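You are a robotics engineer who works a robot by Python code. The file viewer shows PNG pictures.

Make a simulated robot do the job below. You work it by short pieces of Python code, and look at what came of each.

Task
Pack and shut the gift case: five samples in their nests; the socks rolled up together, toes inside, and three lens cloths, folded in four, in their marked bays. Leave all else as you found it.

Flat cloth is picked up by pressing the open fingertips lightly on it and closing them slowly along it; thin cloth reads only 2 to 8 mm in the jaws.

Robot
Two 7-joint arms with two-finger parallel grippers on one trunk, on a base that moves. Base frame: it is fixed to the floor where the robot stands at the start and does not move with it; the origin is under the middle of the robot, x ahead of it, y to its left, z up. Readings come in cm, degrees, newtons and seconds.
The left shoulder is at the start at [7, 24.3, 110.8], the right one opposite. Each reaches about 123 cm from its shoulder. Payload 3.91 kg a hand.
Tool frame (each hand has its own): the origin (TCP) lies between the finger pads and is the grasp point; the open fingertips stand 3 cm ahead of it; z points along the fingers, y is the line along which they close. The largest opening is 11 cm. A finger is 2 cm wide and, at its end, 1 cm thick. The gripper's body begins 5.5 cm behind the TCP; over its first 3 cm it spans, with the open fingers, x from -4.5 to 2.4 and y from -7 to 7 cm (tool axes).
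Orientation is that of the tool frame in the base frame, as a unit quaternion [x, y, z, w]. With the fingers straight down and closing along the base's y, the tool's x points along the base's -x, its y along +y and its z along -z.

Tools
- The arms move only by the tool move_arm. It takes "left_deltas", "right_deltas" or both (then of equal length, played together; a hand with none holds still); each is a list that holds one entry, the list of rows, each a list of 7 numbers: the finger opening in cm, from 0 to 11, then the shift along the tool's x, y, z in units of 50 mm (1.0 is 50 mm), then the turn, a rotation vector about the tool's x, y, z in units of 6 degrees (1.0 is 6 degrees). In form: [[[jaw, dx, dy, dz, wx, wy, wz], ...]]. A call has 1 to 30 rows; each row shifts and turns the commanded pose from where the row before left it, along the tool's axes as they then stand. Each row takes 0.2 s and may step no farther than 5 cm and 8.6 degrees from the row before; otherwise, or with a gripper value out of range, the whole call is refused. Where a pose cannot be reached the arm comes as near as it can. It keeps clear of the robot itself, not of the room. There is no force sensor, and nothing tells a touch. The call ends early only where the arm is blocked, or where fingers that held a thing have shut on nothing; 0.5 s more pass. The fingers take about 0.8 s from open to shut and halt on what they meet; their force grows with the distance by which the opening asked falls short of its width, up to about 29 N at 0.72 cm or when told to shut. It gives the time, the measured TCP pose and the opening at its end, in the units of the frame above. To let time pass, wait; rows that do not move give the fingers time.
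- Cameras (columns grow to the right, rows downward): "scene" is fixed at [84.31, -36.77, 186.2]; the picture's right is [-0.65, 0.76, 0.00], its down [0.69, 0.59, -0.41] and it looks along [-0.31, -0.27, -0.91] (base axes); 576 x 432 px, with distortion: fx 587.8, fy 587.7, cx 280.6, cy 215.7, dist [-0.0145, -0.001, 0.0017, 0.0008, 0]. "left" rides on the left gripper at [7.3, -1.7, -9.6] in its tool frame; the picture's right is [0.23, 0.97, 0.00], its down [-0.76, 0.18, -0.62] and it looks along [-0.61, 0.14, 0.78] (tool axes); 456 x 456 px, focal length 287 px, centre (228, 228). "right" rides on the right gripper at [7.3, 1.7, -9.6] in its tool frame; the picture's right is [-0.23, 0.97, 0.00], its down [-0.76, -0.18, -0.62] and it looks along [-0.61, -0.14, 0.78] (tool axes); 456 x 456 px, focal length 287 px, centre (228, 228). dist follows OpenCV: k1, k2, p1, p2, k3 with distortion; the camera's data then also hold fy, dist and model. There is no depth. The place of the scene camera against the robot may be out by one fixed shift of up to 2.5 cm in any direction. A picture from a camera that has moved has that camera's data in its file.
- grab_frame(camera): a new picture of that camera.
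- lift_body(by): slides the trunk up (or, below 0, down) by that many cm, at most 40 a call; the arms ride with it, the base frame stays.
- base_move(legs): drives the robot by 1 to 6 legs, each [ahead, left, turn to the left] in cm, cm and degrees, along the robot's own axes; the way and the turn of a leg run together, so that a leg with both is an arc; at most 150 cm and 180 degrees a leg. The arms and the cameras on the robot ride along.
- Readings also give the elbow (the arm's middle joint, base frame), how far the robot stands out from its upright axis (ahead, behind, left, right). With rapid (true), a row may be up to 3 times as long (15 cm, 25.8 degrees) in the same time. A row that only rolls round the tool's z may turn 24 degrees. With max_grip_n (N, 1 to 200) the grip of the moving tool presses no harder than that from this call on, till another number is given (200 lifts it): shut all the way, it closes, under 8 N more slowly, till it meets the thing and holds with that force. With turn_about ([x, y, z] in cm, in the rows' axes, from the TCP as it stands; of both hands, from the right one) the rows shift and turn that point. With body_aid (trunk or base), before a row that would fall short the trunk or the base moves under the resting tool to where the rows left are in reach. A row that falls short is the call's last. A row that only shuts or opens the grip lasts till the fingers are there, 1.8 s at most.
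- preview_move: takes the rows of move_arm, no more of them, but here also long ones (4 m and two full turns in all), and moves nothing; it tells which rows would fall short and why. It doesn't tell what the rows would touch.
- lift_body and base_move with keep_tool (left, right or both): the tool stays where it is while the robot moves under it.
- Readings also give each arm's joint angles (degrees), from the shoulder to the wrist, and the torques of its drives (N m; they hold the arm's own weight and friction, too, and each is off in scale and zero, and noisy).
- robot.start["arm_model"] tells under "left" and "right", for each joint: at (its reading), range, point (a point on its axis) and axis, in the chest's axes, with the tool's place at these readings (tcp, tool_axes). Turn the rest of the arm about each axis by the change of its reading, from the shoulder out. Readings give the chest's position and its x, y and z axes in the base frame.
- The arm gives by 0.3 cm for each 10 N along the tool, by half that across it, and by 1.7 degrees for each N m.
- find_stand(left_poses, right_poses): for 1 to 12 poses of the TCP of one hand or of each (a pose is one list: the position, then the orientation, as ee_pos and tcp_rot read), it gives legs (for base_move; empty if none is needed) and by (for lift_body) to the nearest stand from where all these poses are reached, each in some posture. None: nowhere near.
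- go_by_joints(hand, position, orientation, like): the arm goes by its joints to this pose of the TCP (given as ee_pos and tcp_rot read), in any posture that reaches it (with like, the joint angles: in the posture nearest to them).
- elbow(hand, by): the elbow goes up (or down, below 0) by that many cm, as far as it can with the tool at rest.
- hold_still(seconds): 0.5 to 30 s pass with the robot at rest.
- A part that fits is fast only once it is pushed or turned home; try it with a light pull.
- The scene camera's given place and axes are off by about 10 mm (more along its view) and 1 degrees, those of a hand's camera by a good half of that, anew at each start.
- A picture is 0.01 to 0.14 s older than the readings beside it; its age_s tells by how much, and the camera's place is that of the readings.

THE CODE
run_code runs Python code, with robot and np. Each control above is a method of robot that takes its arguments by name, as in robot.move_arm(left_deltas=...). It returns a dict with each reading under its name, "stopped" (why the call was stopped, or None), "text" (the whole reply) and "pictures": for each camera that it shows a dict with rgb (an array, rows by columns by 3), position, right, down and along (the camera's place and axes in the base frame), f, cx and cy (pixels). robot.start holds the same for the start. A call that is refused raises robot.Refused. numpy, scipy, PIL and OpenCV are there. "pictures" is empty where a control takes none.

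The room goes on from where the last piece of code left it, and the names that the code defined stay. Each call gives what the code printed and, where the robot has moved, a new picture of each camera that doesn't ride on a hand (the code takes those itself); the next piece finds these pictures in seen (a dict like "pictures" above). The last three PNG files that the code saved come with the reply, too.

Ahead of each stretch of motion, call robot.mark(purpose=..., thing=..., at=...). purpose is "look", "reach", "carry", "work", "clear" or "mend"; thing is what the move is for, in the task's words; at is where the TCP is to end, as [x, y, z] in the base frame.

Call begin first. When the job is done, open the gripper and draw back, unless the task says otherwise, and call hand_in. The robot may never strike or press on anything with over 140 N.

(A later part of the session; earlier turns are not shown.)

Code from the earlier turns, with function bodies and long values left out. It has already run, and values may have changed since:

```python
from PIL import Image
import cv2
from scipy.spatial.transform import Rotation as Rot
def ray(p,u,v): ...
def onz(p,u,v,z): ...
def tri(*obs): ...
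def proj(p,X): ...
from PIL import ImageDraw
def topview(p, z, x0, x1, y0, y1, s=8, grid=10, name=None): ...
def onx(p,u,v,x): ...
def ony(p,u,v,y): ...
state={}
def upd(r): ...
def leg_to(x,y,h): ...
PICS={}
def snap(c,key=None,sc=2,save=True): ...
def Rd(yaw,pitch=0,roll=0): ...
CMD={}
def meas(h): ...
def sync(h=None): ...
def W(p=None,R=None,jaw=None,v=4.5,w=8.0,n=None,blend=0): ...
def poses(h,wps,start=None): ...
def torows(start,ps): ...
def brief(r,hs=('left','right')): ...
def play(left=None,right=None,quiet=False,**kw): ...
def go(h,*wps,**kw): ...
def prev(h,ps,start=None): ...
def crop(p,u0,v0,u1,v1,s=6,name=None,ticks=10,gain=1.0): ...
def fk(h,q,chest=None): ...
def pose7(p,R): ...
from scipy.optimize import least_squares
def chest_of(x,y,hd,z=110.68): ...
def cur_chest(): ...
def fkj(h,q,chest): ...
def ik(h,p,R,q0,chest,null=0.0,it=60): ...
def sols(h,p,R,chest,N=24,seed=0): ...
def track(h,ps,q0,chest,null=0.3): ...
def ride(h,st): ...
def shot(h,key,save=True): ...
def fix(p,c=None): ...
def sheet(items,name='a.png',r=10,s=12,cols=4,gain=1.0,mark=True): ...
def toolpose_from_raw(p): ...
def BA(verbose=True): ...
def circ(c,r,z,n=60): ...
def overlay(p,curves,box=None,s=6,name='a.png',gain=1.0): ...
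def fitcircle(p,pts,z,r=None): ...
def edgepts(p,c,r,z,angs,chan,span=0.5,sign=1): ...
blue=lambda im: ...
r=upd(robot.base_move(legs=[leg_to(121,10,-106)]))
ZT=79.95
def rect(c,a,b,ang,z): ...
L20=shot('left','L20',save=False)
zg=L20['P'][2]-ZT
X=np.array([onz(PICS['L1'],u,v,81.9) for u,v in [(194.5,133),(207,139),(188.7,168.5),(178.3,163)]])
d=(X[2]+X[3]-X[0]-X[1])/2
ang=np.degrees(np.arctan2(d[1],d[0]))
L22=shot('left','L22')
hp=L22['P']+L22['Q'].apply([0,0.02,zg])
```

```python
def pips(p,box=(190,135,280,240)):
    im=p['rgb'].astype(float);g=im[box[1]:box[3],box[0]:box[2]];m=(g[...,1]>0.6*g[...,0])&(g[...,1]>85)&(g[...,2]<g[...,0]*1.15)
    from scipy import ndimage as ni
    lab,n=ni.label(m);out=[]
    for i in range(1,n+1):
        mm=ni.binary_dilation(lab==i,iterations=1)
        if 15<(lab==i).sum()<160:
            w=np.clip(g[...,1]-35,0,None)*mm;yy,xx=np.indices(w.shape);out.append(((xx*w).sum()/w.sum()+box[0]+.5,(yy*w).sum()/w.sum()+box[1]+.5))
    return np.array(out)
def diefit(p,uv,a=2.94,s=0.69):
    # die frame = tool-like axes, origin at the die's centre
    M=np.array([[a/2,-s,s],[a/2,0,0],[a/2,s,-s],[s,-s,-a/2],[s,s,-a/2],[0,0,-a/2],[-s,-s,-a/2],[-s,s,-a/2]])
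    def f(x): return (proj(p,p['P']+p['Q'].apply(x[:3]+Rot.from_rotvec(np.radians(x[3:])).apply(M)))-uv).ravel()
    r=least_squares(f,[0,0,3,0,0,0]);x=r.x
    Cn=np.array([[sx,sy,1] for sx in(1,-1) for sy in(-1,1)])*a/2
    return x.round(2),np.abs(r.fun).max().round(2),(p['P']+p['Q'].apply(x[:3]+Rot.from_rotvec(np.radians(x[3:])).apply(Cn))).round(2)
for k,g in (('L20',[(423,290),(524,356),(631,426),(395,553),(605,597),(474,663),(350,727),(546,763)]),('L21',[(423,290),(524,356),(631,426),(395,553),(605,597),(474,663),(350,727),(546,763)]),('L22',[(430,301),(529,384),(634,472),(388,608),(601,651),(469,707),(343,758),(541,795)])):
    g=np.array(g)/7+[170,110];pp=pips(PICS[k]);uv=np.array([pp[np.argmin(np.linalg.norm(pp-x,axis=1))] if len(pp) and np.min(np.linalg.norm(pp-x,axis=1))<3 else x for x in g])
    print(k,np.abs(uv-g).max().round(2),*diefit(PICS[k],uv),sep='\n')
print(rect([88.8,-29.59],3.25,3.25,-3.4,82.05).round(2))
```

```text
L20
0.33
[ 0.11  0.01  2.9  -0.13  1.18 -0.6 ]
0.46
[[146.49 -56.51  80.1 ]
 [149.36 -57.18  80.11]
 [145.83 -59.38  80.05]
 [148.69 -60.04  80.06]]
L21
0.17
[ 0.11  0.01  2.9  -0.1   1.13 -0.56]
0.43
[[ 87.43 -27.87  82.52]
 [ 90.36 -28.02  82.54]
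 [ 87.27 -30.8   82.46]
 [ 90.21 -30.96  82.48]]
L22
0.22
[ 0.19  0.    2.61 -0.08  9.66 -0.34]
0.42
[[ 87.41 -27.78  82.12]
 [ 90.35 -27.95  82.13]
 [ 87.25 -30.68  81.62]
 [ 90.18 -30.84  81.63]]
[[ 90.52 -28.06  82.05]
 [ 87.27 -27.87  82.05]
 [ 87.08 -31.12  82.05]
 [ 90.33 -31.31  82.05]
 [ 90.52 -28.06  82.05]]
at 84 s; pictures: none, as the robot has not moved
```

```python
robot.mark(purpose='mend',thing='red die sample',at=[88.8,-29.4,85.1])
Qd=Rd(-93.2)*Rot.from_euler('y',-8.6,degrees=True);off=np.array([0.19,0,2.61])
tg=lambda z:np.array([88.8,-29.58,z])-Qd.apply(off)
print(tg(83.8),tg(82.45))
go('left',W(CMD['left'][0]+[0,0,0.9],v=0.9),W(tg(83.8),Qd,w=4.5,v=0.5))
L23=shot('left','L23',save=False)
g=np.array([(430,301),(529,384),(634,472),(388,608),(601,651),(469,707),(343,758),(541,795)])/7+[170,110];pp=pips(L23)
uv=np.array([pp[np.argmin(np.linalg.norm(pp-x,axis=1))] for x in g]);print(np.abs(uv-g).max(),*diefit(L23,uv),sep='\n')
overlay(L23,[rect([88.8,-29.59],3.25,3.25,-3.4,82.05)],box=(170,110,310,250),s=7,gain=1.5)
```

```text
[ 88.81129959 -29.37789209  86.40906587] [ 88.81129959 -29.37789209  85.05906587]
t=85.2 left: pos [ 88.85 -29.31  86.35] err [ 0.04  0.07 -0.06] rot err [ 0.1  0.2 -0.2] gap 2.92 elbow [129.4, -55.4, 114.0] q [81.9, 6.4, -103.7, 118.8, -111.4, 86.3, -51.7]
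0.8480986963778321
[ 0.19  0.    2.57 -0.25 10.12 -0.3 ]
0.51
[[ 87.44 -27.92  82.35]
 [ 90.38 -28.06  82.36]
 [ 87.3  -30.86  82.27]
 [ 90.24 -31.    82.27]]
at 85 s; pictures: scene, a.png
```

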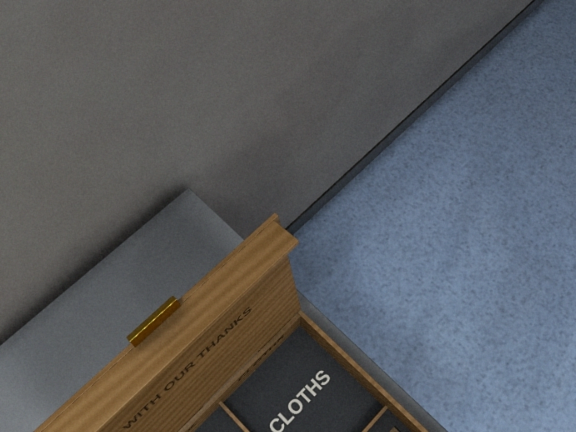

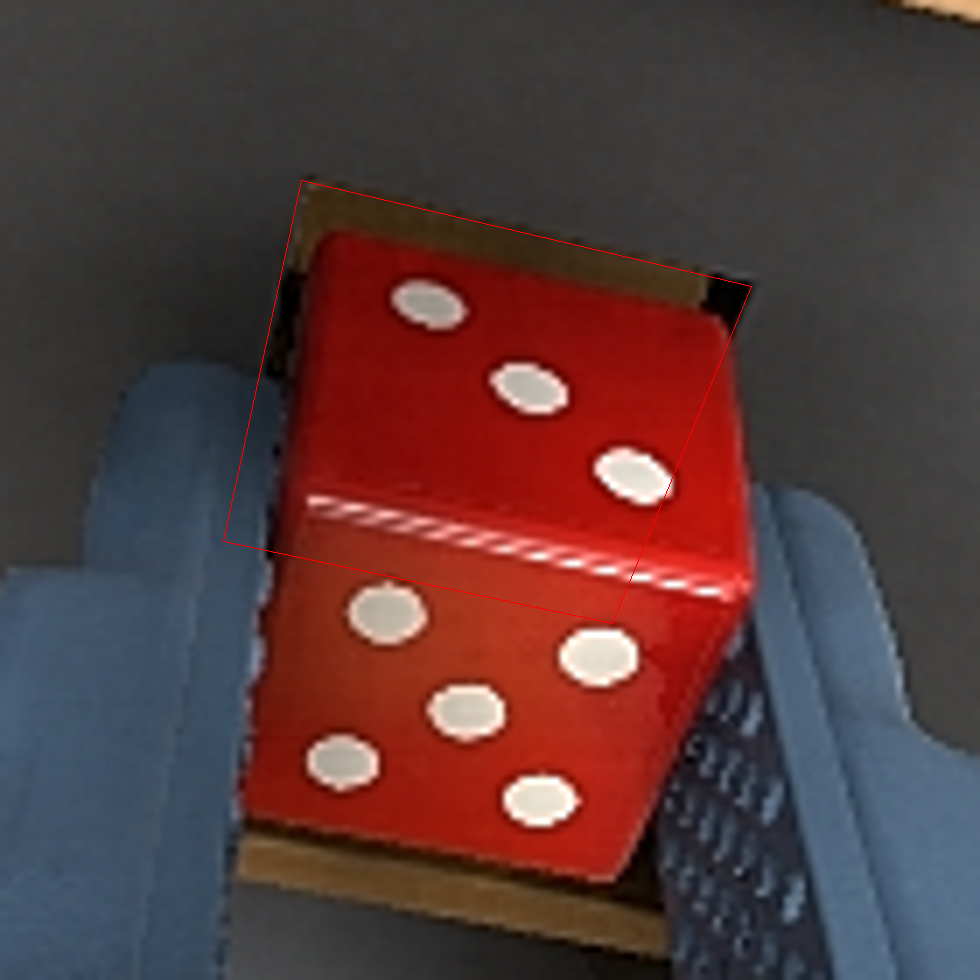

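```python
go('left',W([88.77,-29.52,86.35],v=0.5),W([88.77,-29.52,85.25],v=0.35))
L24=shot('left','L24',save=False);pp=pips(L24)
uv=np.array([pp[np.argmin(np.linalg.norm(pp-x,axis=1))] for x in g]);print(np.abs(uv-g).max(),*diefit(L24,uv),sep='\n')
overlay(L24,[rect([88.8,-29.59],3.25,3.25,-3.4,82.05)],box=(170,110,310,250),s=7,gain=1.5)
```

```text
t=86.6 left: pos [ 88.85 -29.47  85.2 ] err [ 0.08  0.05 -0.05] rot err [ 0.1  0.3 -0.1] gap 2.92 elbow [129.5, -55.3, 113.4] q [81.3, 6.5, -104.4, 118.2, -112.2, 85.7, -52.0]
14.53513957307058
[ -0.35   0.59   2.95 -20.65  -1.06  -7.76]
4.88
[[ 88.41 -29.25  80.22]
 [ 91.16 -28.85  81.18]
 [ 88.64 -32.13  80.76]
 [ 91.39 -31.74  81.72]]
at 87 s; pictures: scene, a.png
```

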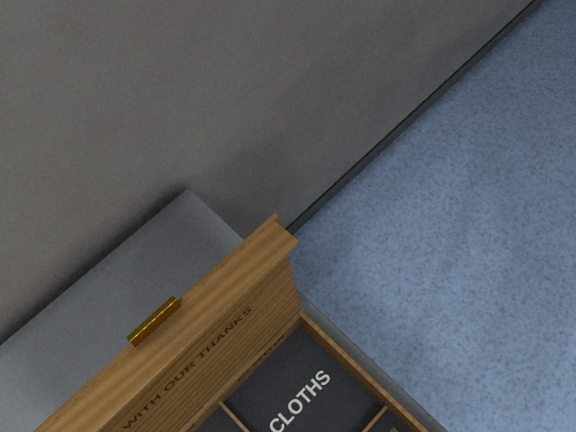

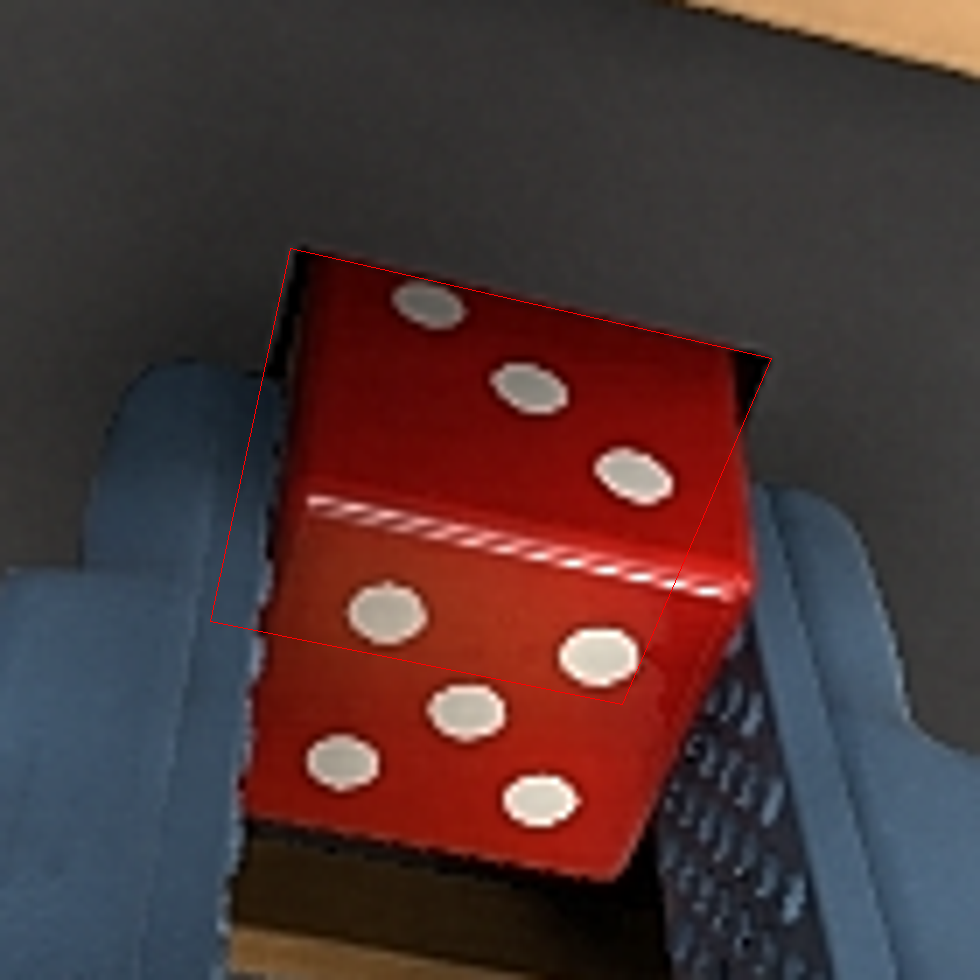

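```python
robot.mark(purpose='clear',thing='red die sample',at=[90,-30,96])
go('left',W(jaw=4.1,n=1),W([88.8,-29.3,91],v=2.5,blend=1.5),W([90,-30.5,96],Rd(-95),v=3.5))
L25=shot('left','L25')
robot.mark(purpose='reach',thing='green bar sample',at=[113.7,-61,84.1])
cb=X.mean(0)
ps=poses('left',[W([110,-42,96],Rd(-103),blend=10),W([cb[0],cb[1],92],Rd(ang),jaw=4.2)])
print(len(ps),prev('left',ps));play(left=ps)
L26=shot('left','L26',save=False)
overlay(L26,[rect(cb,6.85,2.25,ang,81.9),rect(cb,6.85,2.25,ang,80)],s=7,name='b.png')
topview(L26,81.9,108,120,-67,-55,70,grid=1,name='a.png')
```

```text
t=88.3 left: pos [ 90.1  -30.41  96.  ] err [0.1  0.09 0.  ] rot err [-0.  -0.2 -0.1] gap 4.12 elbow [132.9, -56.6, 117.9] q [85.4, 10.5, -94.6, 120.6, -97.1, 87.6, -58.3]
10 every row is in reach
t=90.8 left: pos [113.83 -61.15  91.95] err [ 0.1   0.01 -0.05] rot err [-0.1  0.3 -0. ] gap 4.12 elbow [163.0, -53.2, 118.9] q [85.8, 43.0, -97.1, 111.7, -96.7, 81.9, -116.2]
at 91 s; pictures: scene, left.png, b.png, a.png
```

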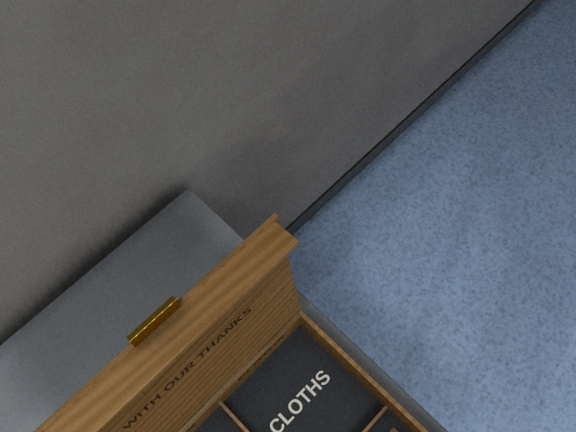

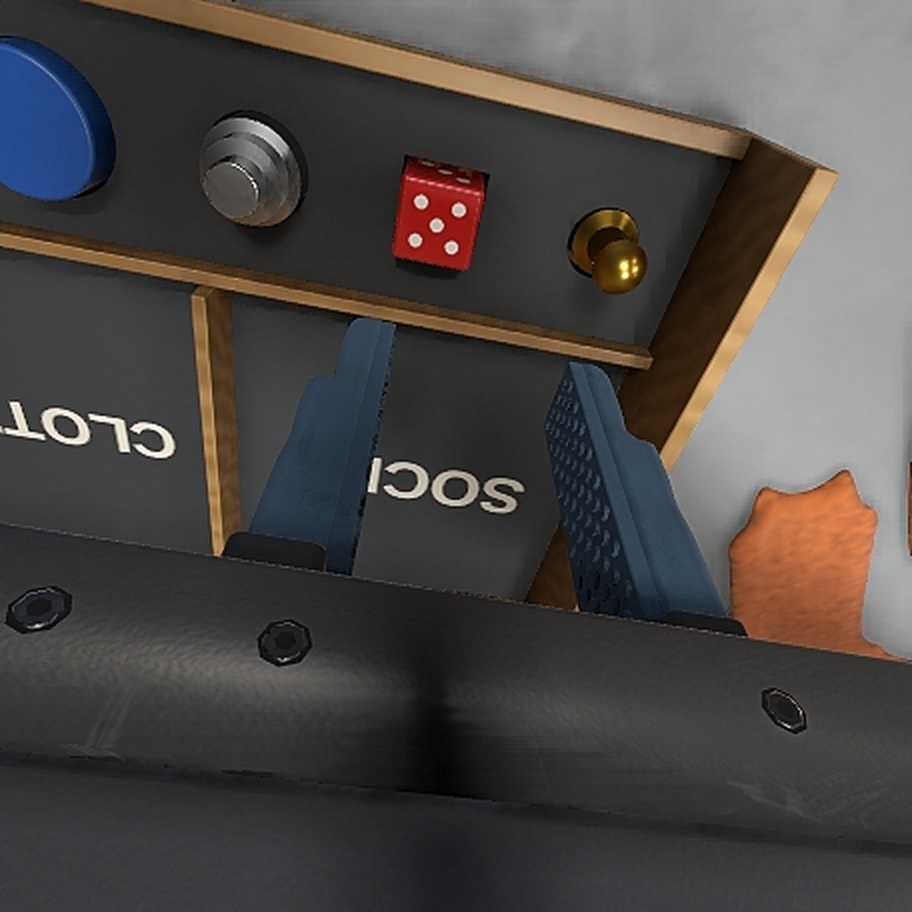

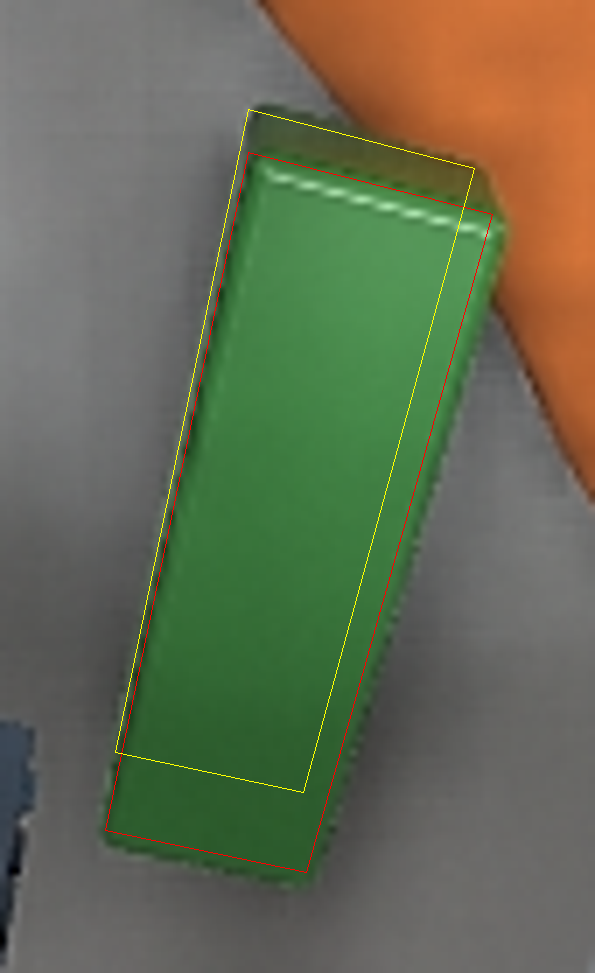

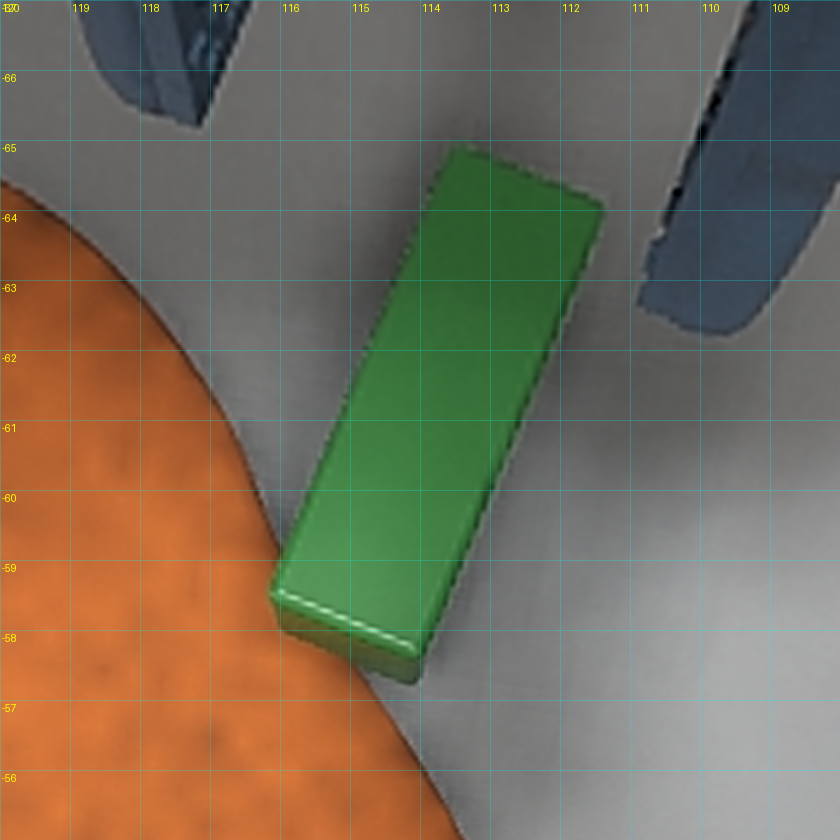

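```python
go('left',W([113.72,-61.2,87],Rd(-112),v=2.5,blend=0.5),W([113.72,-61.2,84.25],v=1.0),W(jaw=0,n=1))
L27=shot('left','L27')
from scipy.spatial import ConvexHull
from skimage import measure
```

```text
t=92.6 left: pos [113.76 -61.12  84.24] err [ 0.04  0.08 -0.01] rot err [-0.1 -0.3 -0.2] gap 2.32 elbow [162.2, -53.1, 115.6] q [81.4, 41.8, -100.4, 109.3, -102.2, 76.8, -116.1]
Traceback (most recent call last):
  File "code45", line 4, in <module>
    from skimage import measure
ModuleNotFoundError: No module named 'skimage'
at 93 s; pictures: scene, left.png
```

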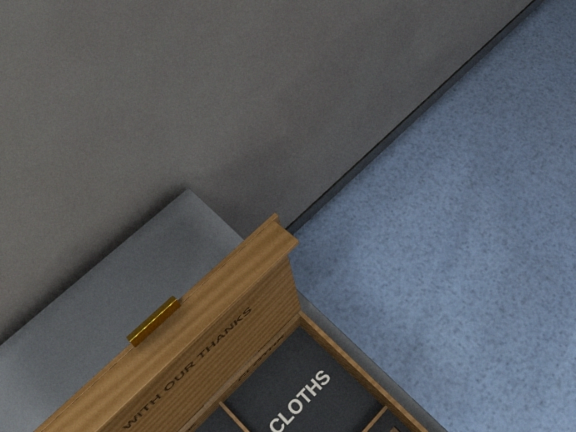

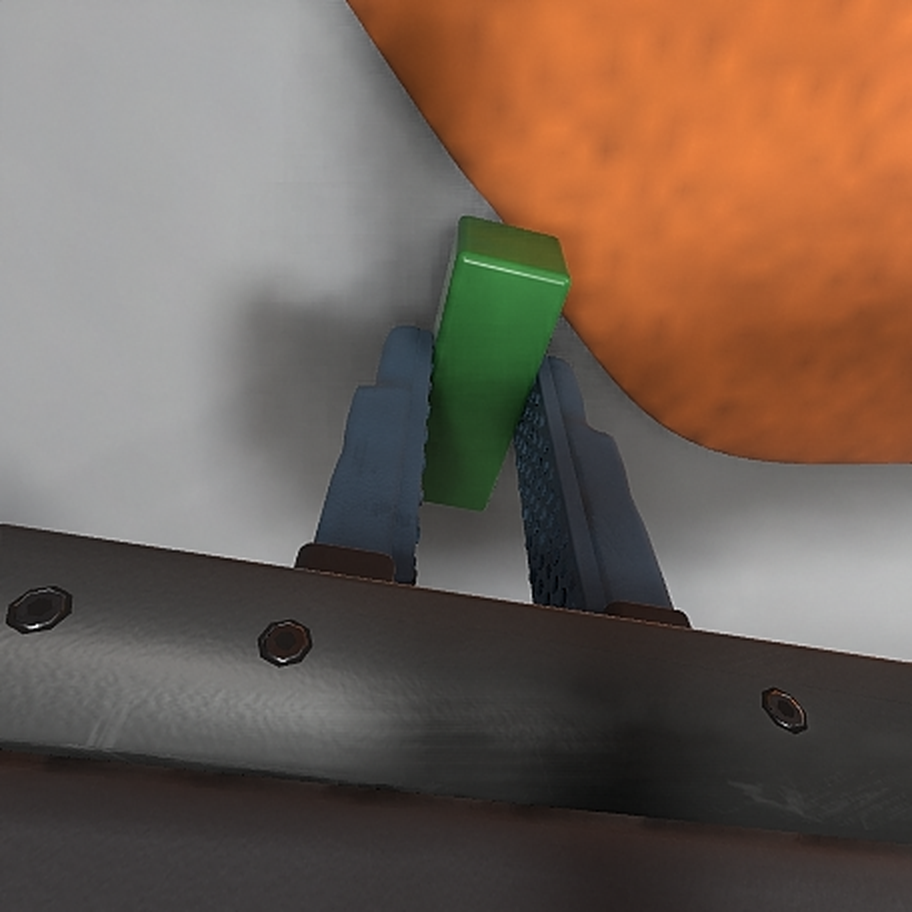

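```python
def green_edge(p,box):
    im=cv2.resize(p['rgb'][box[1]:box[3],box[0]:box[2]],None,fx=4,fy=4,interpolation=cv2.INTER_CUBIC).astype(float)
    m=((im[...,1]-np.maximum(im[...,0]*0.9,im[...,2]))>0.12*im[...,1]+4).astype(np.uint8)
    cs,_=cv2.findContours(m,cv2.RETR_EXTERNAL,cv2.CHAIN_APPROX_NONE);c=max(cs,key=cv2.contourArea)[:,0]
    return (c[::6]+.5)/4+box[:2]
def boxres(p,uv,C,Rb,dims,r=0.12):
    V=np.array([[a,b,c] for a in(-1,1) for b in(-1,1) for c in(-1,1)])*(np.array(dims)/2-r)
    sp=np.random.default_rng(0).normal(size=(150,3));sp/=np.linalg.norm(sp,axis=1)[:,None]
    Xw=C+Rb.apply((V[:,None]+r*sp[None]).reshape(-1,3));q=proj(p,Xw);H=ConvexHull(q)
    return (uv@H.equations[:,:2].T+H.equations[:,2]).max(1),q[H.vertices]
e27=green_edge(L27,(200,95,300,265));e27=e27[~(((e27[:,1]>163)&(e27[:,1]<250)&(e27[:,0]<222))|((e27[:,1]>180)&(e27[:,1]<225)&(e27[:,0]>250)))]
uv=proj(L26,[113.75,-61.2,81.5])[0];e26=green_edge(L26,(int(uv[0]-50),int(uv[1]-75),int(uv[0]+50),int(uv[1]+70)))
def f(x):
    Rb=Rot.from_euler('ZYX',[x[3],x[4],x[5]],degrees=True);Rb2=Rot.from_euler('ZYX',[x[8],x[4],x[9]],degrees=True);u=Rb.apply([0,1,0])
    a=boxres(L27,e27,x[:3],Rb,[x[6],2.32,x[7]])[0];b=boxres(L26,e26,x[:3]+u*x[10],Rb2,[x[6],2.32,x[7]])[0]
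    return np.concatenate([a,b,[x[5]/1,(x[2]-x[7]/2-80)/0.1]])
s=least_squares(f,[113.75,-61.2,81,-112,0,0,6.9,2.1,-112,0,0],loss='soft_l1',f_scale=0.4,diff_step=1e-4,x_scale=[.1,.1,.1,1,1,1,.1,.1,1,1,.1]);x=s.x;print(x.round(2),np.abs(s.fun).mean())
Rb=Rot.from_euler('ZYX',x[3:6],degrees=True);print('in hand',L27['Q'].inv().apply(x[:3]-L27['P']))
im=crop(L27,200,95,300,265,6,ticks=0);d=ImageDraw.Draw(im);q=boxres(L27,e27,x[:3],Rb,[x[6],2.32,x[7]])[1];d.polygon([tuple((a-[200,95])*6) for a in q],outline='red');im.save('a.png')
BAR=(L27['Q'].inv().apply(x[:3]-L27['P']),L27['Q'].inv()*Rb,[x[6],2.32,x[7]])
```

```text
[ 113.79  -61.33   80.74 -112.88   -2.19    1.04    6.66    3.15 -112.81   -0.21   -0.03] 0.48752008729466423
in hand [-0.16332517  0.09994447  3.50564171]
at 93 s; pictures: a.png
```

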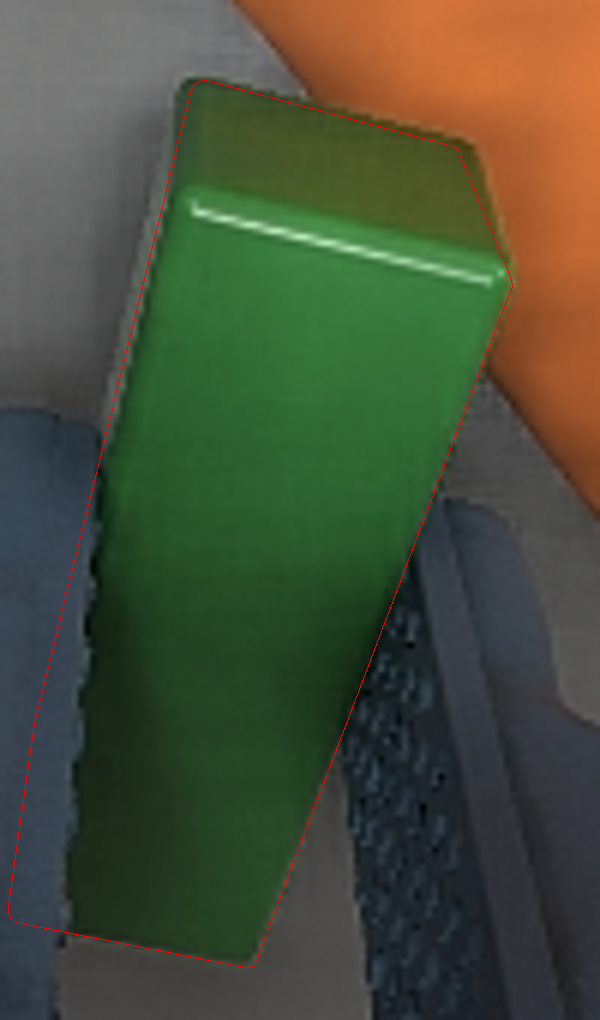

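```python
e27=np.array([(205,77),(260,90),(330,106),(400,123),(455,136),(480,165),(500,225),(500,320),(470,400),(440,485),(330,760),(290,865),(265,925),(100,936),(170,950),(230,963),(168,120),(140,250),(112,375)])/6+[200,95]
uv=np.vstack([proj(L26,rect(cb,6.85,2.25,ang,81.9)),proj(L26,rect(cb,6.85,2.25,ang,80))]);b0=np.array([int(uv[:,0].min()-15),int(uv[:,1].min()-15)])
e26=np.array([(275,106),(350,125),(440,149),(492,190),(495,290),(440,490),(390,660),(335,830),(130,851),(200,867),(280,884),(240,160),(200,370),(150,610),(112,790)])/7+b0
h27=np.array([(200,209),(340,243),(485,279)])/6+[200,95];h26=np.array([(275,174),(380,202),(480,229)])/7+b0
def hl(p,uv,C,Rb,dims):
    # highlight on the rounded near top edge
    A=C+Rb.apply([[-dims[0]/2+0.08,s*1.0,dims[2]/2-0.01] for s in(-1,1)]);q=proj(p,A);n=np.array([q[1,1]-q[0,1],q[0,0]-q[1,0]]);return (uv-q[0])@n/np.linalg.norm(n)
def f(x):
    Rb=Rot.from_euler('ZYX',[x[3],x[4],x[5]],degrees=True);Rb2=Rot.from_euler('ZYX',[x[8],x[4],x[9]],degrees=True);u=Rb.apply([0,1,0]);D=[x[6],2.32,x[7]]
    a=boxres(L27,e27,x[:3],Rb,D)[0];b=boxres(L26,e26,x[:3]+u*x[10],Rb2,D)[0]
    low=(x[:3]+Rb.apply([x[6]/2*(1 if x[4]>0 else -1),0,-x[7]/2]))[2]
    return np.concatenate([a,b,hl(L27,h27,x[:3],Rb,D),hl(L26,h26,x[:3]+u*x[10],Rb2,D),[x[5]/1,(low-79.97)/0.08,(x[6]-6.9)/0.05]])
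s=least_squares(f,[113.75,-61.2,81.1,-112,1,0.1,6.9,2.1,-112,0.1,0.01],loss='soft_l1',f_scale=0.5,jac='3-point',diff_step=1e-4,x_scale=[.1,.1,.1,1,1,1,.1,.1,1,1,.1]);x=s.x;print(x.round(2),np.abs(s.fun).mean(),s.fun.round(1))
Rb=Rot.from_euler('ZYX',x[3:6],degrees=True);print('in hand',L27['Q'].inv().apply(x[:3]-L27['P']))
im=crop(L27,200,95,300,265,6,ticks=0);d=ImageDraw.Draw(im);q=boxres(L27,e27,x[:3],Rb,[x[6],2.32,x[7]])[1];d.polygon([tuple((a-[200,95])*6) for a in q],outline='red');im.save('a.png')
BAR=(L27['Q'].inv().apply(x[:3]-L27['P']),L27['Q'].inv()*Rb,[x[6],2.32,x[7]])
```

```text
[ 113.76  -61.09   81.4  -111.73    3.05   -0.09    6.89    2.35 -111.63   -0.53    0.06] 0.35360572897678977 [-0.4 -0.4 -0.2 -0.2 -0.2 -0.3 -0.1 -0.   0.1  0.6  0.   0.1 -0.2 -0.3  0.   0.5  0.3 -0.  -0.1  0.5  0.5  0.3 -0.3 -0.2  0.4  0.5 -0.1 -0.4 -0.1  0.   0.3 -0.2 -0.3
  0.5  0.1 -0.1 -0.5  1.8  1.5  1.2 -0.1  0.9 -0.1]
in hand [ 0.04796475 -0.01498517  2.84361507]
at 93 s; pictures: a.png
```

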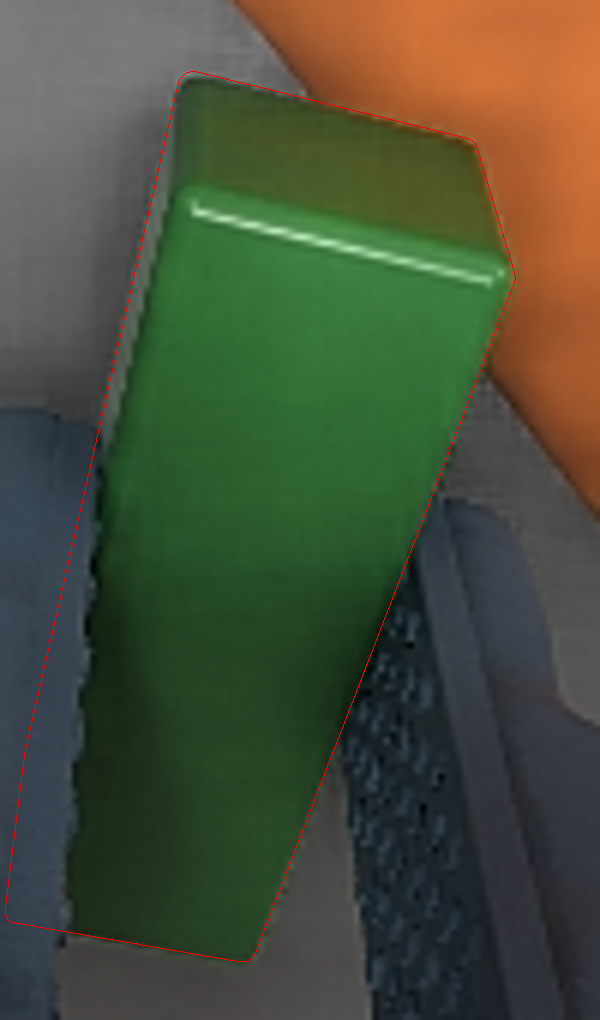

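```python
robot.mark(purpose='carry',thing='green bar sample',at=[65.9,-28.2,85.1])
Qb=Rot.from_euler('z',-183.5,degrees=True)*BAR[1].inv()
tg=lambda z,dx=0,dy=0:np.array([65.85+dx,-28.22+dy,z])-Qb.apply(BAR[0])
zc=82.05+0.45+BAR[2][2]/2
ps=poses('left',[W([113.7,-61,92],v=3,blend=4),W([108,-40,97],Rd(-135),blend=12),W(tg(93),Qb,v=4.5,blend=3),W(tg(86),v=2.5,blend=0.5),W(tg(zc),v=1.2)])
print(len(ps),prev('left',ps+poses('left',[W(tg(82))],start=ps[-1])),tg(zc))
```

```text
22 every row is in reach [ 65.96835377 -28.23469711  86.51433478]
at 93 s; pictures: scene
```

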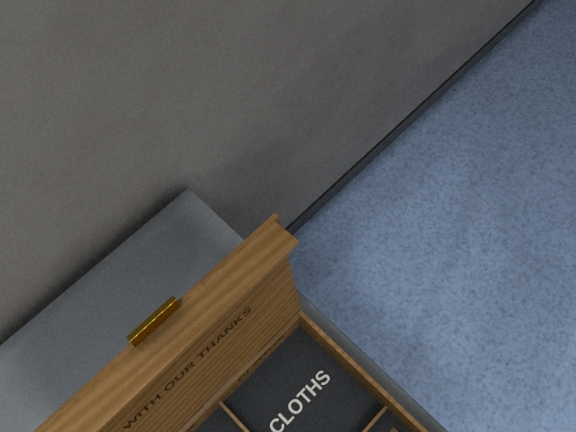

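```python
play(left=ps)
L28=shot('left','L28')
C=L28['P']+L28['Q'].apply(BAR[0]);Rw=L28['Q']*BAR[1];print(C,Rw.as_euler('ZYX',degrees=True))
def boxface(C,Rw,D,s): return C+Rw.apply(np.array([[1,1,s],[-1,1,s],[-1,-1,s],[1,-1,s],[1,1,s]])*np.array(D)/2)
overlay(L28,[rect([65.85,-28.22],7.2,2.58,-3.6,82.05),boxface(C,Rw,BAR[2],-1),boxface(C,Rw,BAR[2],1)],box=(190,85,310,265),s=6,gain=1.8)
```

```text
t=98.1 left: pos [ 66.08 -28.18  86.54] err [0.11 0.05 0.03] rot err [ 0.  -0.1 -0.1] gap 2.32 elbow [112.8, -48.5, 114.7] q [82.3, -12.6, -100.9, 88.9, -99.5, 77.4, -154.1]
[ 65.95821022 -28.16279786  83.69860189] [176.59564961  -0.07190724  -0.05031335]
at 98 s; pictures: scene, left.png, a.png
```

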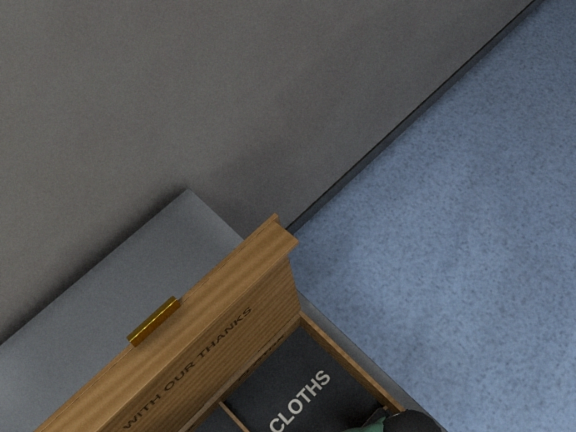

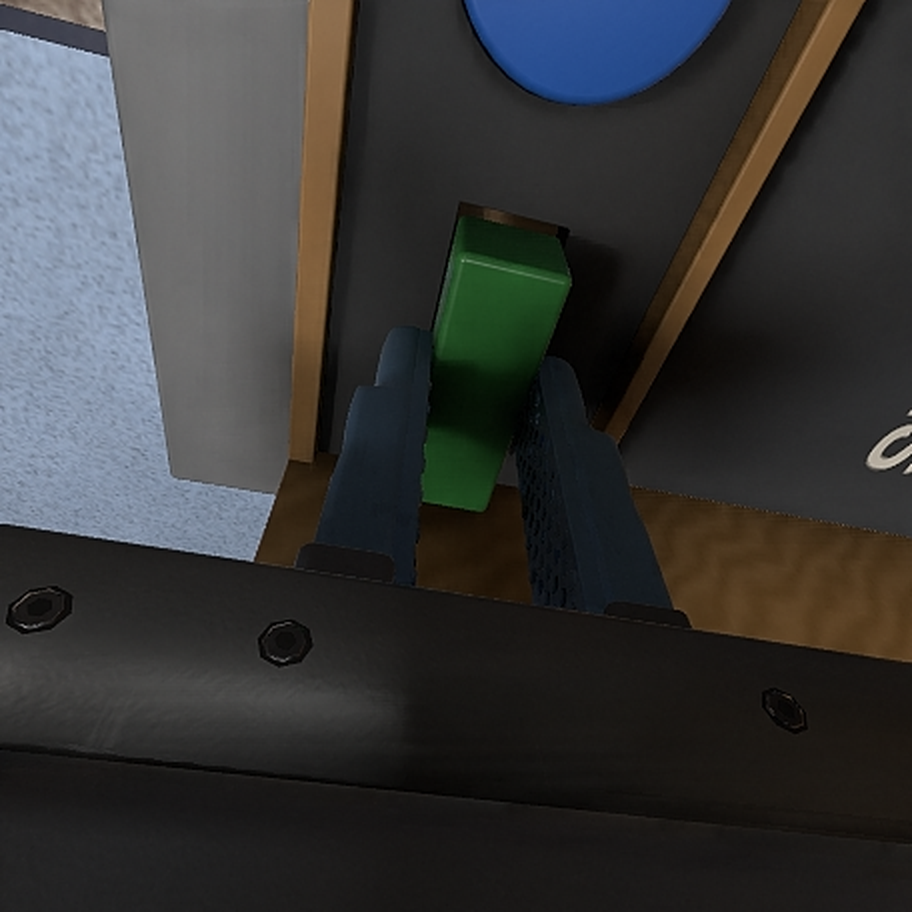

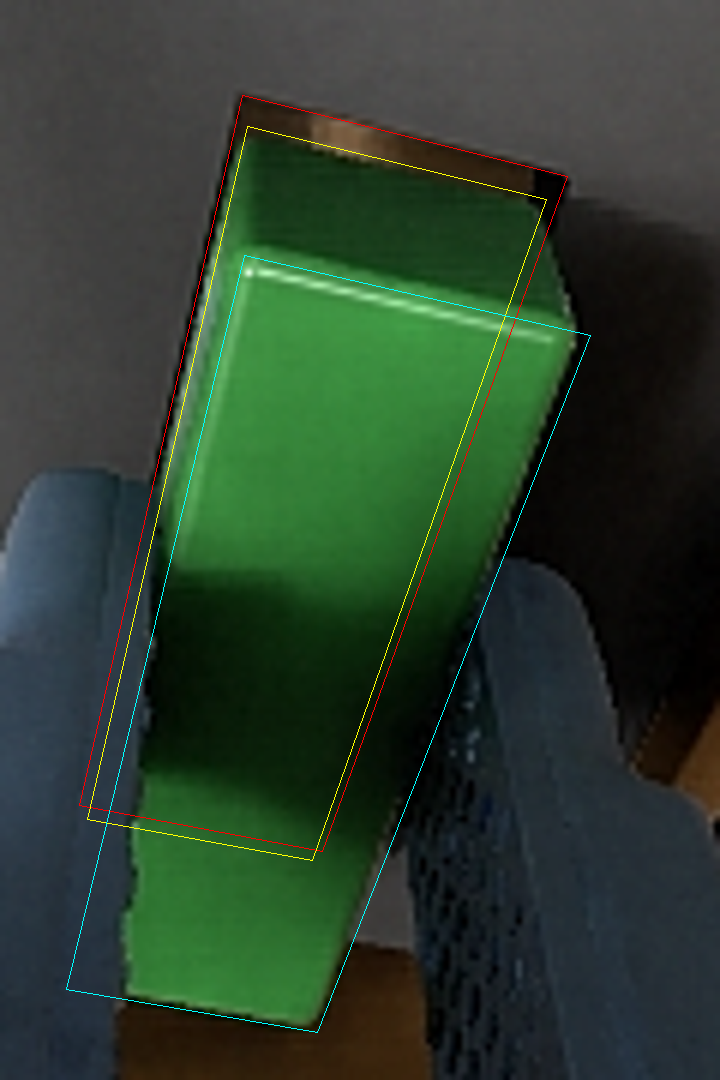

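```python
p0=CMD['left'][0]+[-0.08,-0.08,0]
go('left',W(p0+[0,0,-0.1],v=0.5),W([p0[0],p0[1],85.15],v=0.35))
L29=shot('left','L29',save=False)
dif=np.abs(L29['rgb'][200:250,215:240].astype(float)-L28['rgb'][200:250,215:240]).mean()
C=L29['P']+L29['Q'].apply(BAR[0]);Rw=L29['Q']*BAR[1]
overlay(L29,[rect([65.85,-28.22],7.2,2.58,-3.6,82.05),boxface(C,Rw,BAR[2],-1),boxface(C,Rw,BAR[2],1)],box=(190,85,310,265),s=6,gain=1.8)
```

```text
t=99.5 left: pos [ 66.01 -28.34  85.12] err [ 0.12 -0.03 -0.03] rot err [-0.1 -0.1 -0.1] gap 2.32 elbow [112.8, -48.3, 114.0] q [81.6, -12.8, -101.8, 88.2, -100.1, 76.6, -154.4]
at 100 s; pictures: scene, a.png
```

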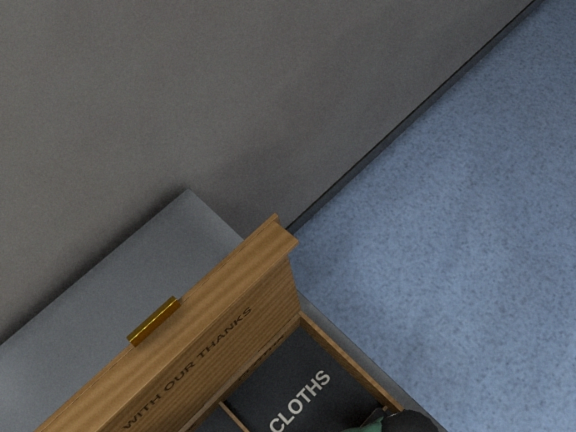

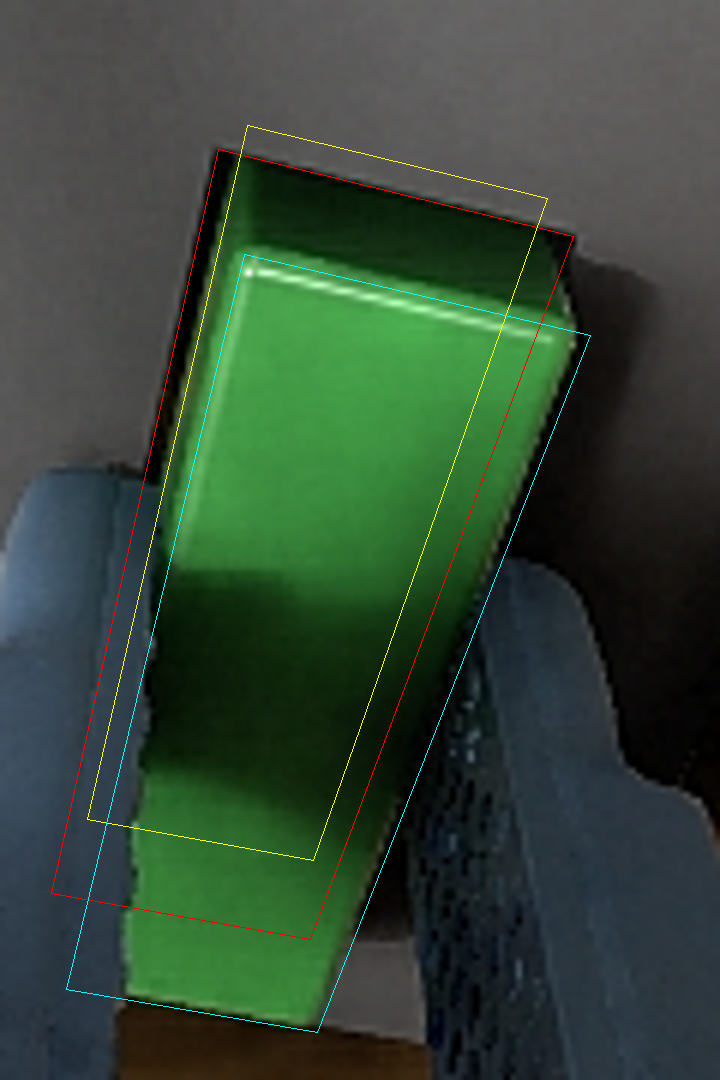

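```python
robot.mark(purpose='clear',thing='green bar sample',at=[80,-30,100])
p0=CMD['left'][0]
go('left',W(jaw=3.6,n=1),W([p0[0],p0[1],92],v=2.5,blend=3),W([92,-31,101],Rd(-160),jaw=5,v=4.5))
L30=shot('left','L30')
def mosaic(keys,z,x0,x1,y0,y1,s=16,name='a.png',grid=5,maskf=None):
    acc=None
    for k in keys:
        p=dict(PICS[k]);im=np.array(topview(p,z,x0,x1,y0,y1,s,grid=0)).astype(float)
        m=maskf(im)
        acc=im*m[...,None] if acc is None else np.where((acc.sum(2)==0)[...,None],im*m[...,None],acc)
    return acc
orange=lambda im:(im[...,0]>1.45*im[...,1])&(im[...,1]>1.25*im[...,2])&(im[...,0]>90)
acc=mosaic(['L1','L6','L0','L2'],80.4,102,152,-72,-20,18,maskf=orange)
im=Image.fromarray(acc.astype(np.uint8));d=ImageDraw.Draw(im,'RGBA')
for x in range(105,152,5): d.line([((152-x)*18,0),((152-x)*18,1000)],fill=(0,255,255,70));d.text(((152-x)*18+2,2),str(x),fill='yellow')
for y in range(-70,-20,5): d.line([(0,(y+72)*18),(1000,(y+72)*18)],fill=(0,255,255,70));d.text((2,(y+72)*18+2),str(y),fill='yellow')
im.save('a.png')
```

```text
t=103.2 left: pos [ 92.17 -30.97 100.95] err [ 0.17  0.03 -0.05] rot err [ 0.1  0.  -0.1] gap 5.04 elbow [135.1, -57.1, 123.1] q [90.8, 12.9, -93.3, 123.2, -91.4, 86.8, -123.4]
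at 103 s; pictures: scene, left.png, a.png
```

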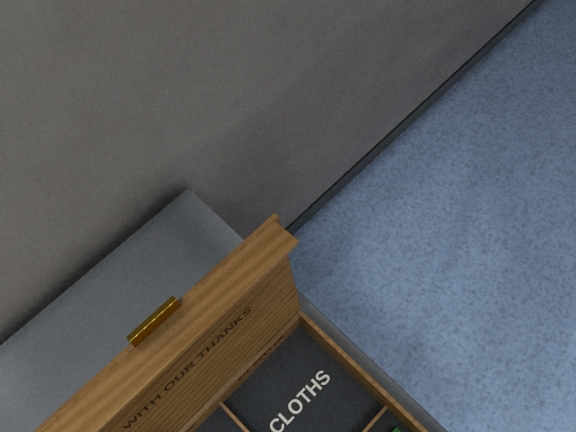

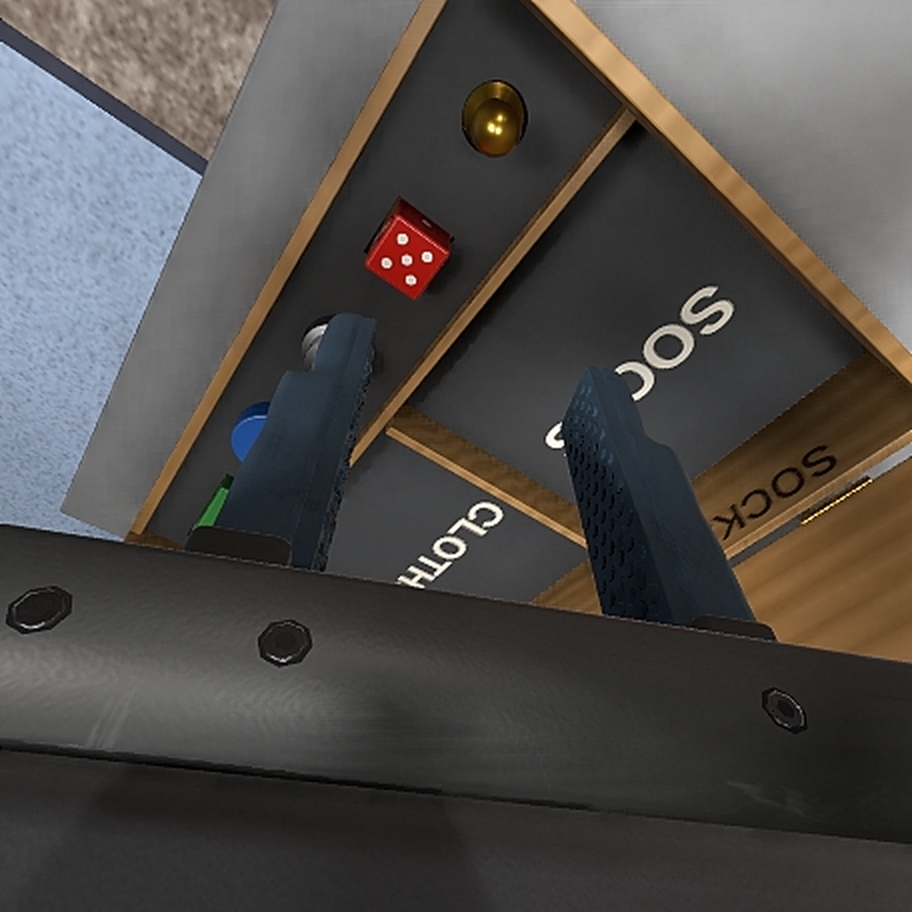

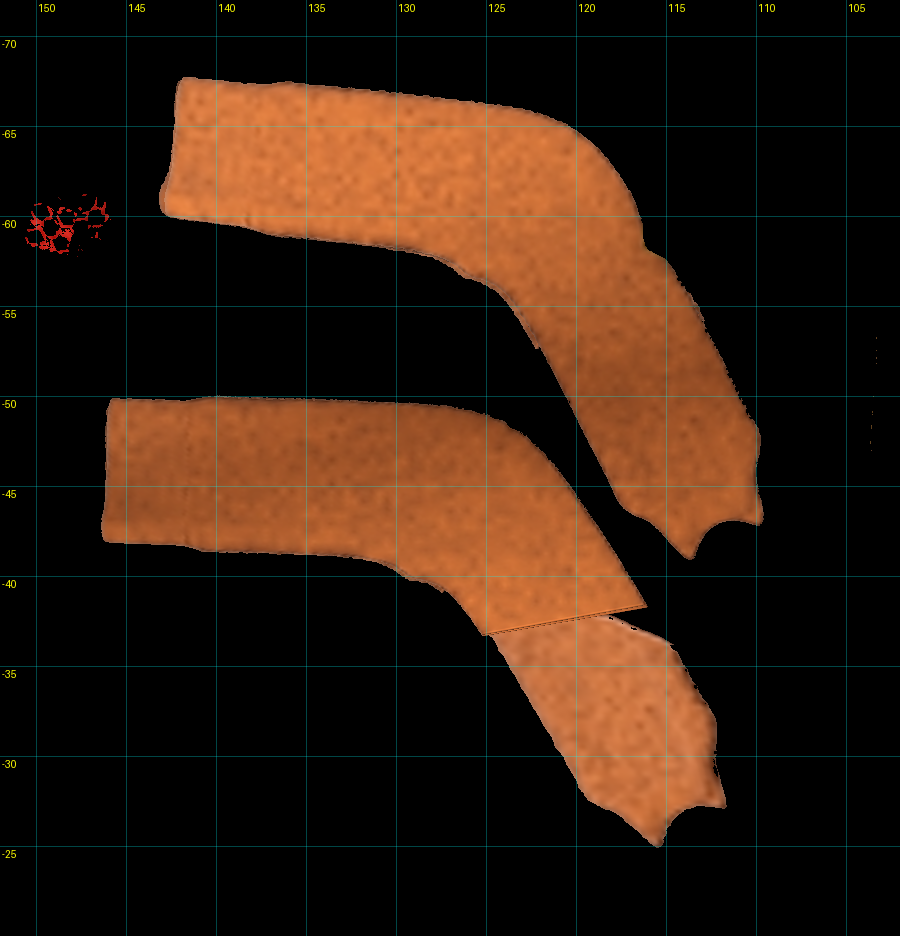

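```python
ch=cur_chest();q0=np.array(state['right_joint angles'])
for tgt,yaw in [([112,-30,108],20),([114.1,-46.4,83.2],29),([116.3,-30.3,83.7],32)]:
    print(tgt)
    for m,q,e in sols('right',tgt,Rd(yaw),ch,N=20)[:5]: print('  ',round(m),q.round(0),e.round(0))
ps=poses('right',[W([90,-20,118],Rd(-40),blend=10),W([114.1,-46.4,92],Rd(29)),W([114.1,-46.4,83.2])]);print(prev('right',ps))
print(np.round([t[0] for t in track('right',ps,q0,ch)][::3]))
```

```text
[112, -30, 108]
   5 [105.  25. -97. 139.  99. -80. -14.] [ 63. -31. 135.]
   5 [ 121.   22. -111.  139.  -75.   64.  162.] [ 67. -28. 148.]
   0 [ 170.  -20. -146.  139. -154.  -24. -113.] [111.  -7. 171.]
[114.1, -46.4, 83.2]
   30 [  78.   20. -101.  114.   73.  -81.  -39.] [ 66. -34. 111.]
   30 [  76.   21.  -99.  114. -108.   83.  140.] [ 66. -34. 109.]
[116.3, -30.3, 83.7]
   13 [  78.   20. -107.  131.   68.  -83.  -23.] [ 67. -34. 110.]
   13 [  68.   22.  -98.  131. -116.   92.  153.] [ 66. -31. 103.]
   0 [ 129.  -22. -146.  131. -108.   14. -172.] [106. -34. 151.]
right hand would fall short: row 6, 7, 8, 9, 14, 15, 16, 17, 18, 19, 20 (row 6: joint 4 at its end (1 is at the shoulder); short by 1.0 cm and 1.0 degrees; another posture of the arm reaches the last pose; with body_aid the robot looks for a place from which the rows are in reach)
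[[ 39. 124. -23. 127. 123. -90.  12.]
 [ 31. 119. -10. 139. 124. -87.  10.]
 [  4. 117.  18. 144. 123. -79.  10.]
 [-26. 127.  45. 144. 119. -69.   8.]
 [-46. 141.  54. 144. 108. -61.   2.]
 [-62. 147.  60. 135.  98. -62. -10.]
 [-66. 147.  61. 124.  92. -60. -28.]
 [-66. 147.  53. 120.  84. -52. -29.]]
at 103 s; pictures: scene
```

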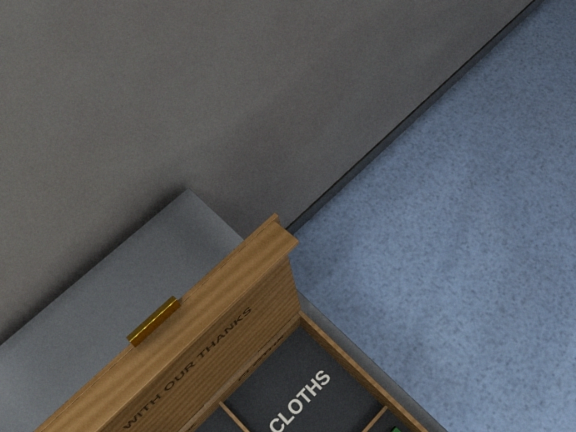

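```python
tgt=np.array([112.5,-40,100]);qg,n,pts=ik('right',tgt,Rd(29),[90,22,-97,125,88,-82,-30],ch);print(qg.round(0),n,pts[3])
for s_ in np.linspace(0,1,11):
    q=q0+(qg-q0)*s_;t,Rt,J,pts=fkj('right',q,ch);print(t.round(0),pts[3].round(0),Rt[:,2].round(2))
ps=poses('left',[W([120,-45,99],Rd(-120),blend=15),W([138.5,-63.5,92],Rd(-95.5),jaw=5)]);print(prev('left',ps))
```

```text
[ 92.  24. -97. 127.  88. -84. -32.] 0.00017702575102817946 [ 63.15165998 -33.45009373 124.29465457]
[ 52. -11. 132.] [ 60.  39. 152.] [-0. -0. -1.]
[ 51. -13. 125.] [ 53.  38. 143.] [ 0.11 -0.04 -0.99]
[ 53. -17. 118.] [ 48.  34. 135.] [ 0.22 -0.06 -0.97]
[ 57. -23. 113.] [ 44.  28. 128.] [ 0.3  -0.06 -0.95]
[ 63. -29. 109.] [ 42.  20. 122.] [ 0.35 -0.03 -0.94]
[ 70. -34. 106.] [ 41.  11. 118.] [ 0.37  0.01 -0.93]
[ 79. -38. 104.] [ 42.   1. 116.] [ 0.36  0.04 -0.93]
[ 88. -41. 103.] [ 45.  -9. 115.] [ 0.31  0.07 -0.95]
[ 97. -42. 102.] [ 50. -18. 117.] [ 0.23  0.08 -0.97]
[105. -42. 101.] [ 56. -27. 120.] [ 0.12  0.06 -0.99]
[112. -40. 100.] [ 63. -33. 124.] [-0. -0. -1.]
every row is in reach
at 103 s; pictures: scene
```

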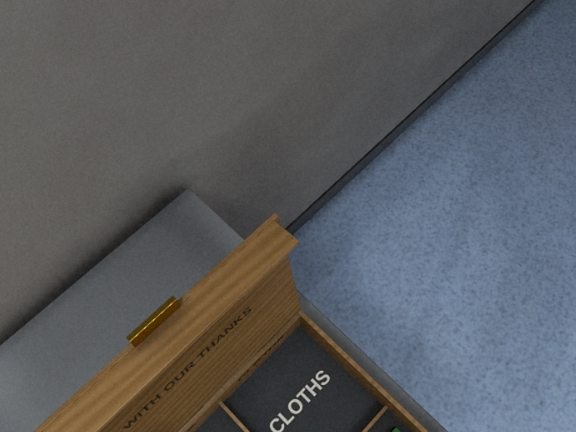

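```python
robot.mark(purpose='reach',thing='cuff of the far sock',at=[138.5,-63.5,83.2])
play(left=ps)
L31=shot('left','L31')
robot.mark(purpose='reach',thing='toe of the far sock',at=[114.1,-46.4,83.2])
tgt=np.array([113,-35,101]);qg,n,pts=ik('right',tgt,Rd(29),[92,24,-97,130,88,-84,-30],ch);print(qg.round(0))
r=upd(robot.go_by_joints(hand='right',position=tgt.tolist(),orientation=Rd(29).as_quat().tolist(),like=qg.tolist()));sync('right');brief(r)
R3=shot('right','R3')
topview(R3,80.4,102,152,-72,-20,18,name='a.png',grid=5)
```

```text
t=107.0 left: pos [138.6  -63.51  91.95] err [ 0.1  -0.01 -0.05] rot err [-0.1 -0.2  0. ] gap 5.04 elbow [182.1, -39.6, 120.39] q [86.0, 67.9, -98.3, 117.1, -97.3, 79.8, -119.3]
[ 93.  24. -96. 133.  89. -85. -26.]
Traceback (most recent call last):
  File "code54", line 6, in <module>
    r=upd(robot.go_by_joints(hand='right',position=tgt.tolist(),orientation=Rd(29).as_quat().tolist(),like=qg.tolist()));sync('right');brief(r)
          ~~~~~~~~~~~~~~~~~~^^^^^^^^^^^^^^^^^^^^^^^^^^^^^^^^^^^^^^^^^^^^^^^^^^^^^^^^^^^^^^^^^^^^^^^^^^^^^^^^^^^^^^^^^^^
Refused: it found no way there; nothing moved
at 107 s; pictures: scene, left.png
```

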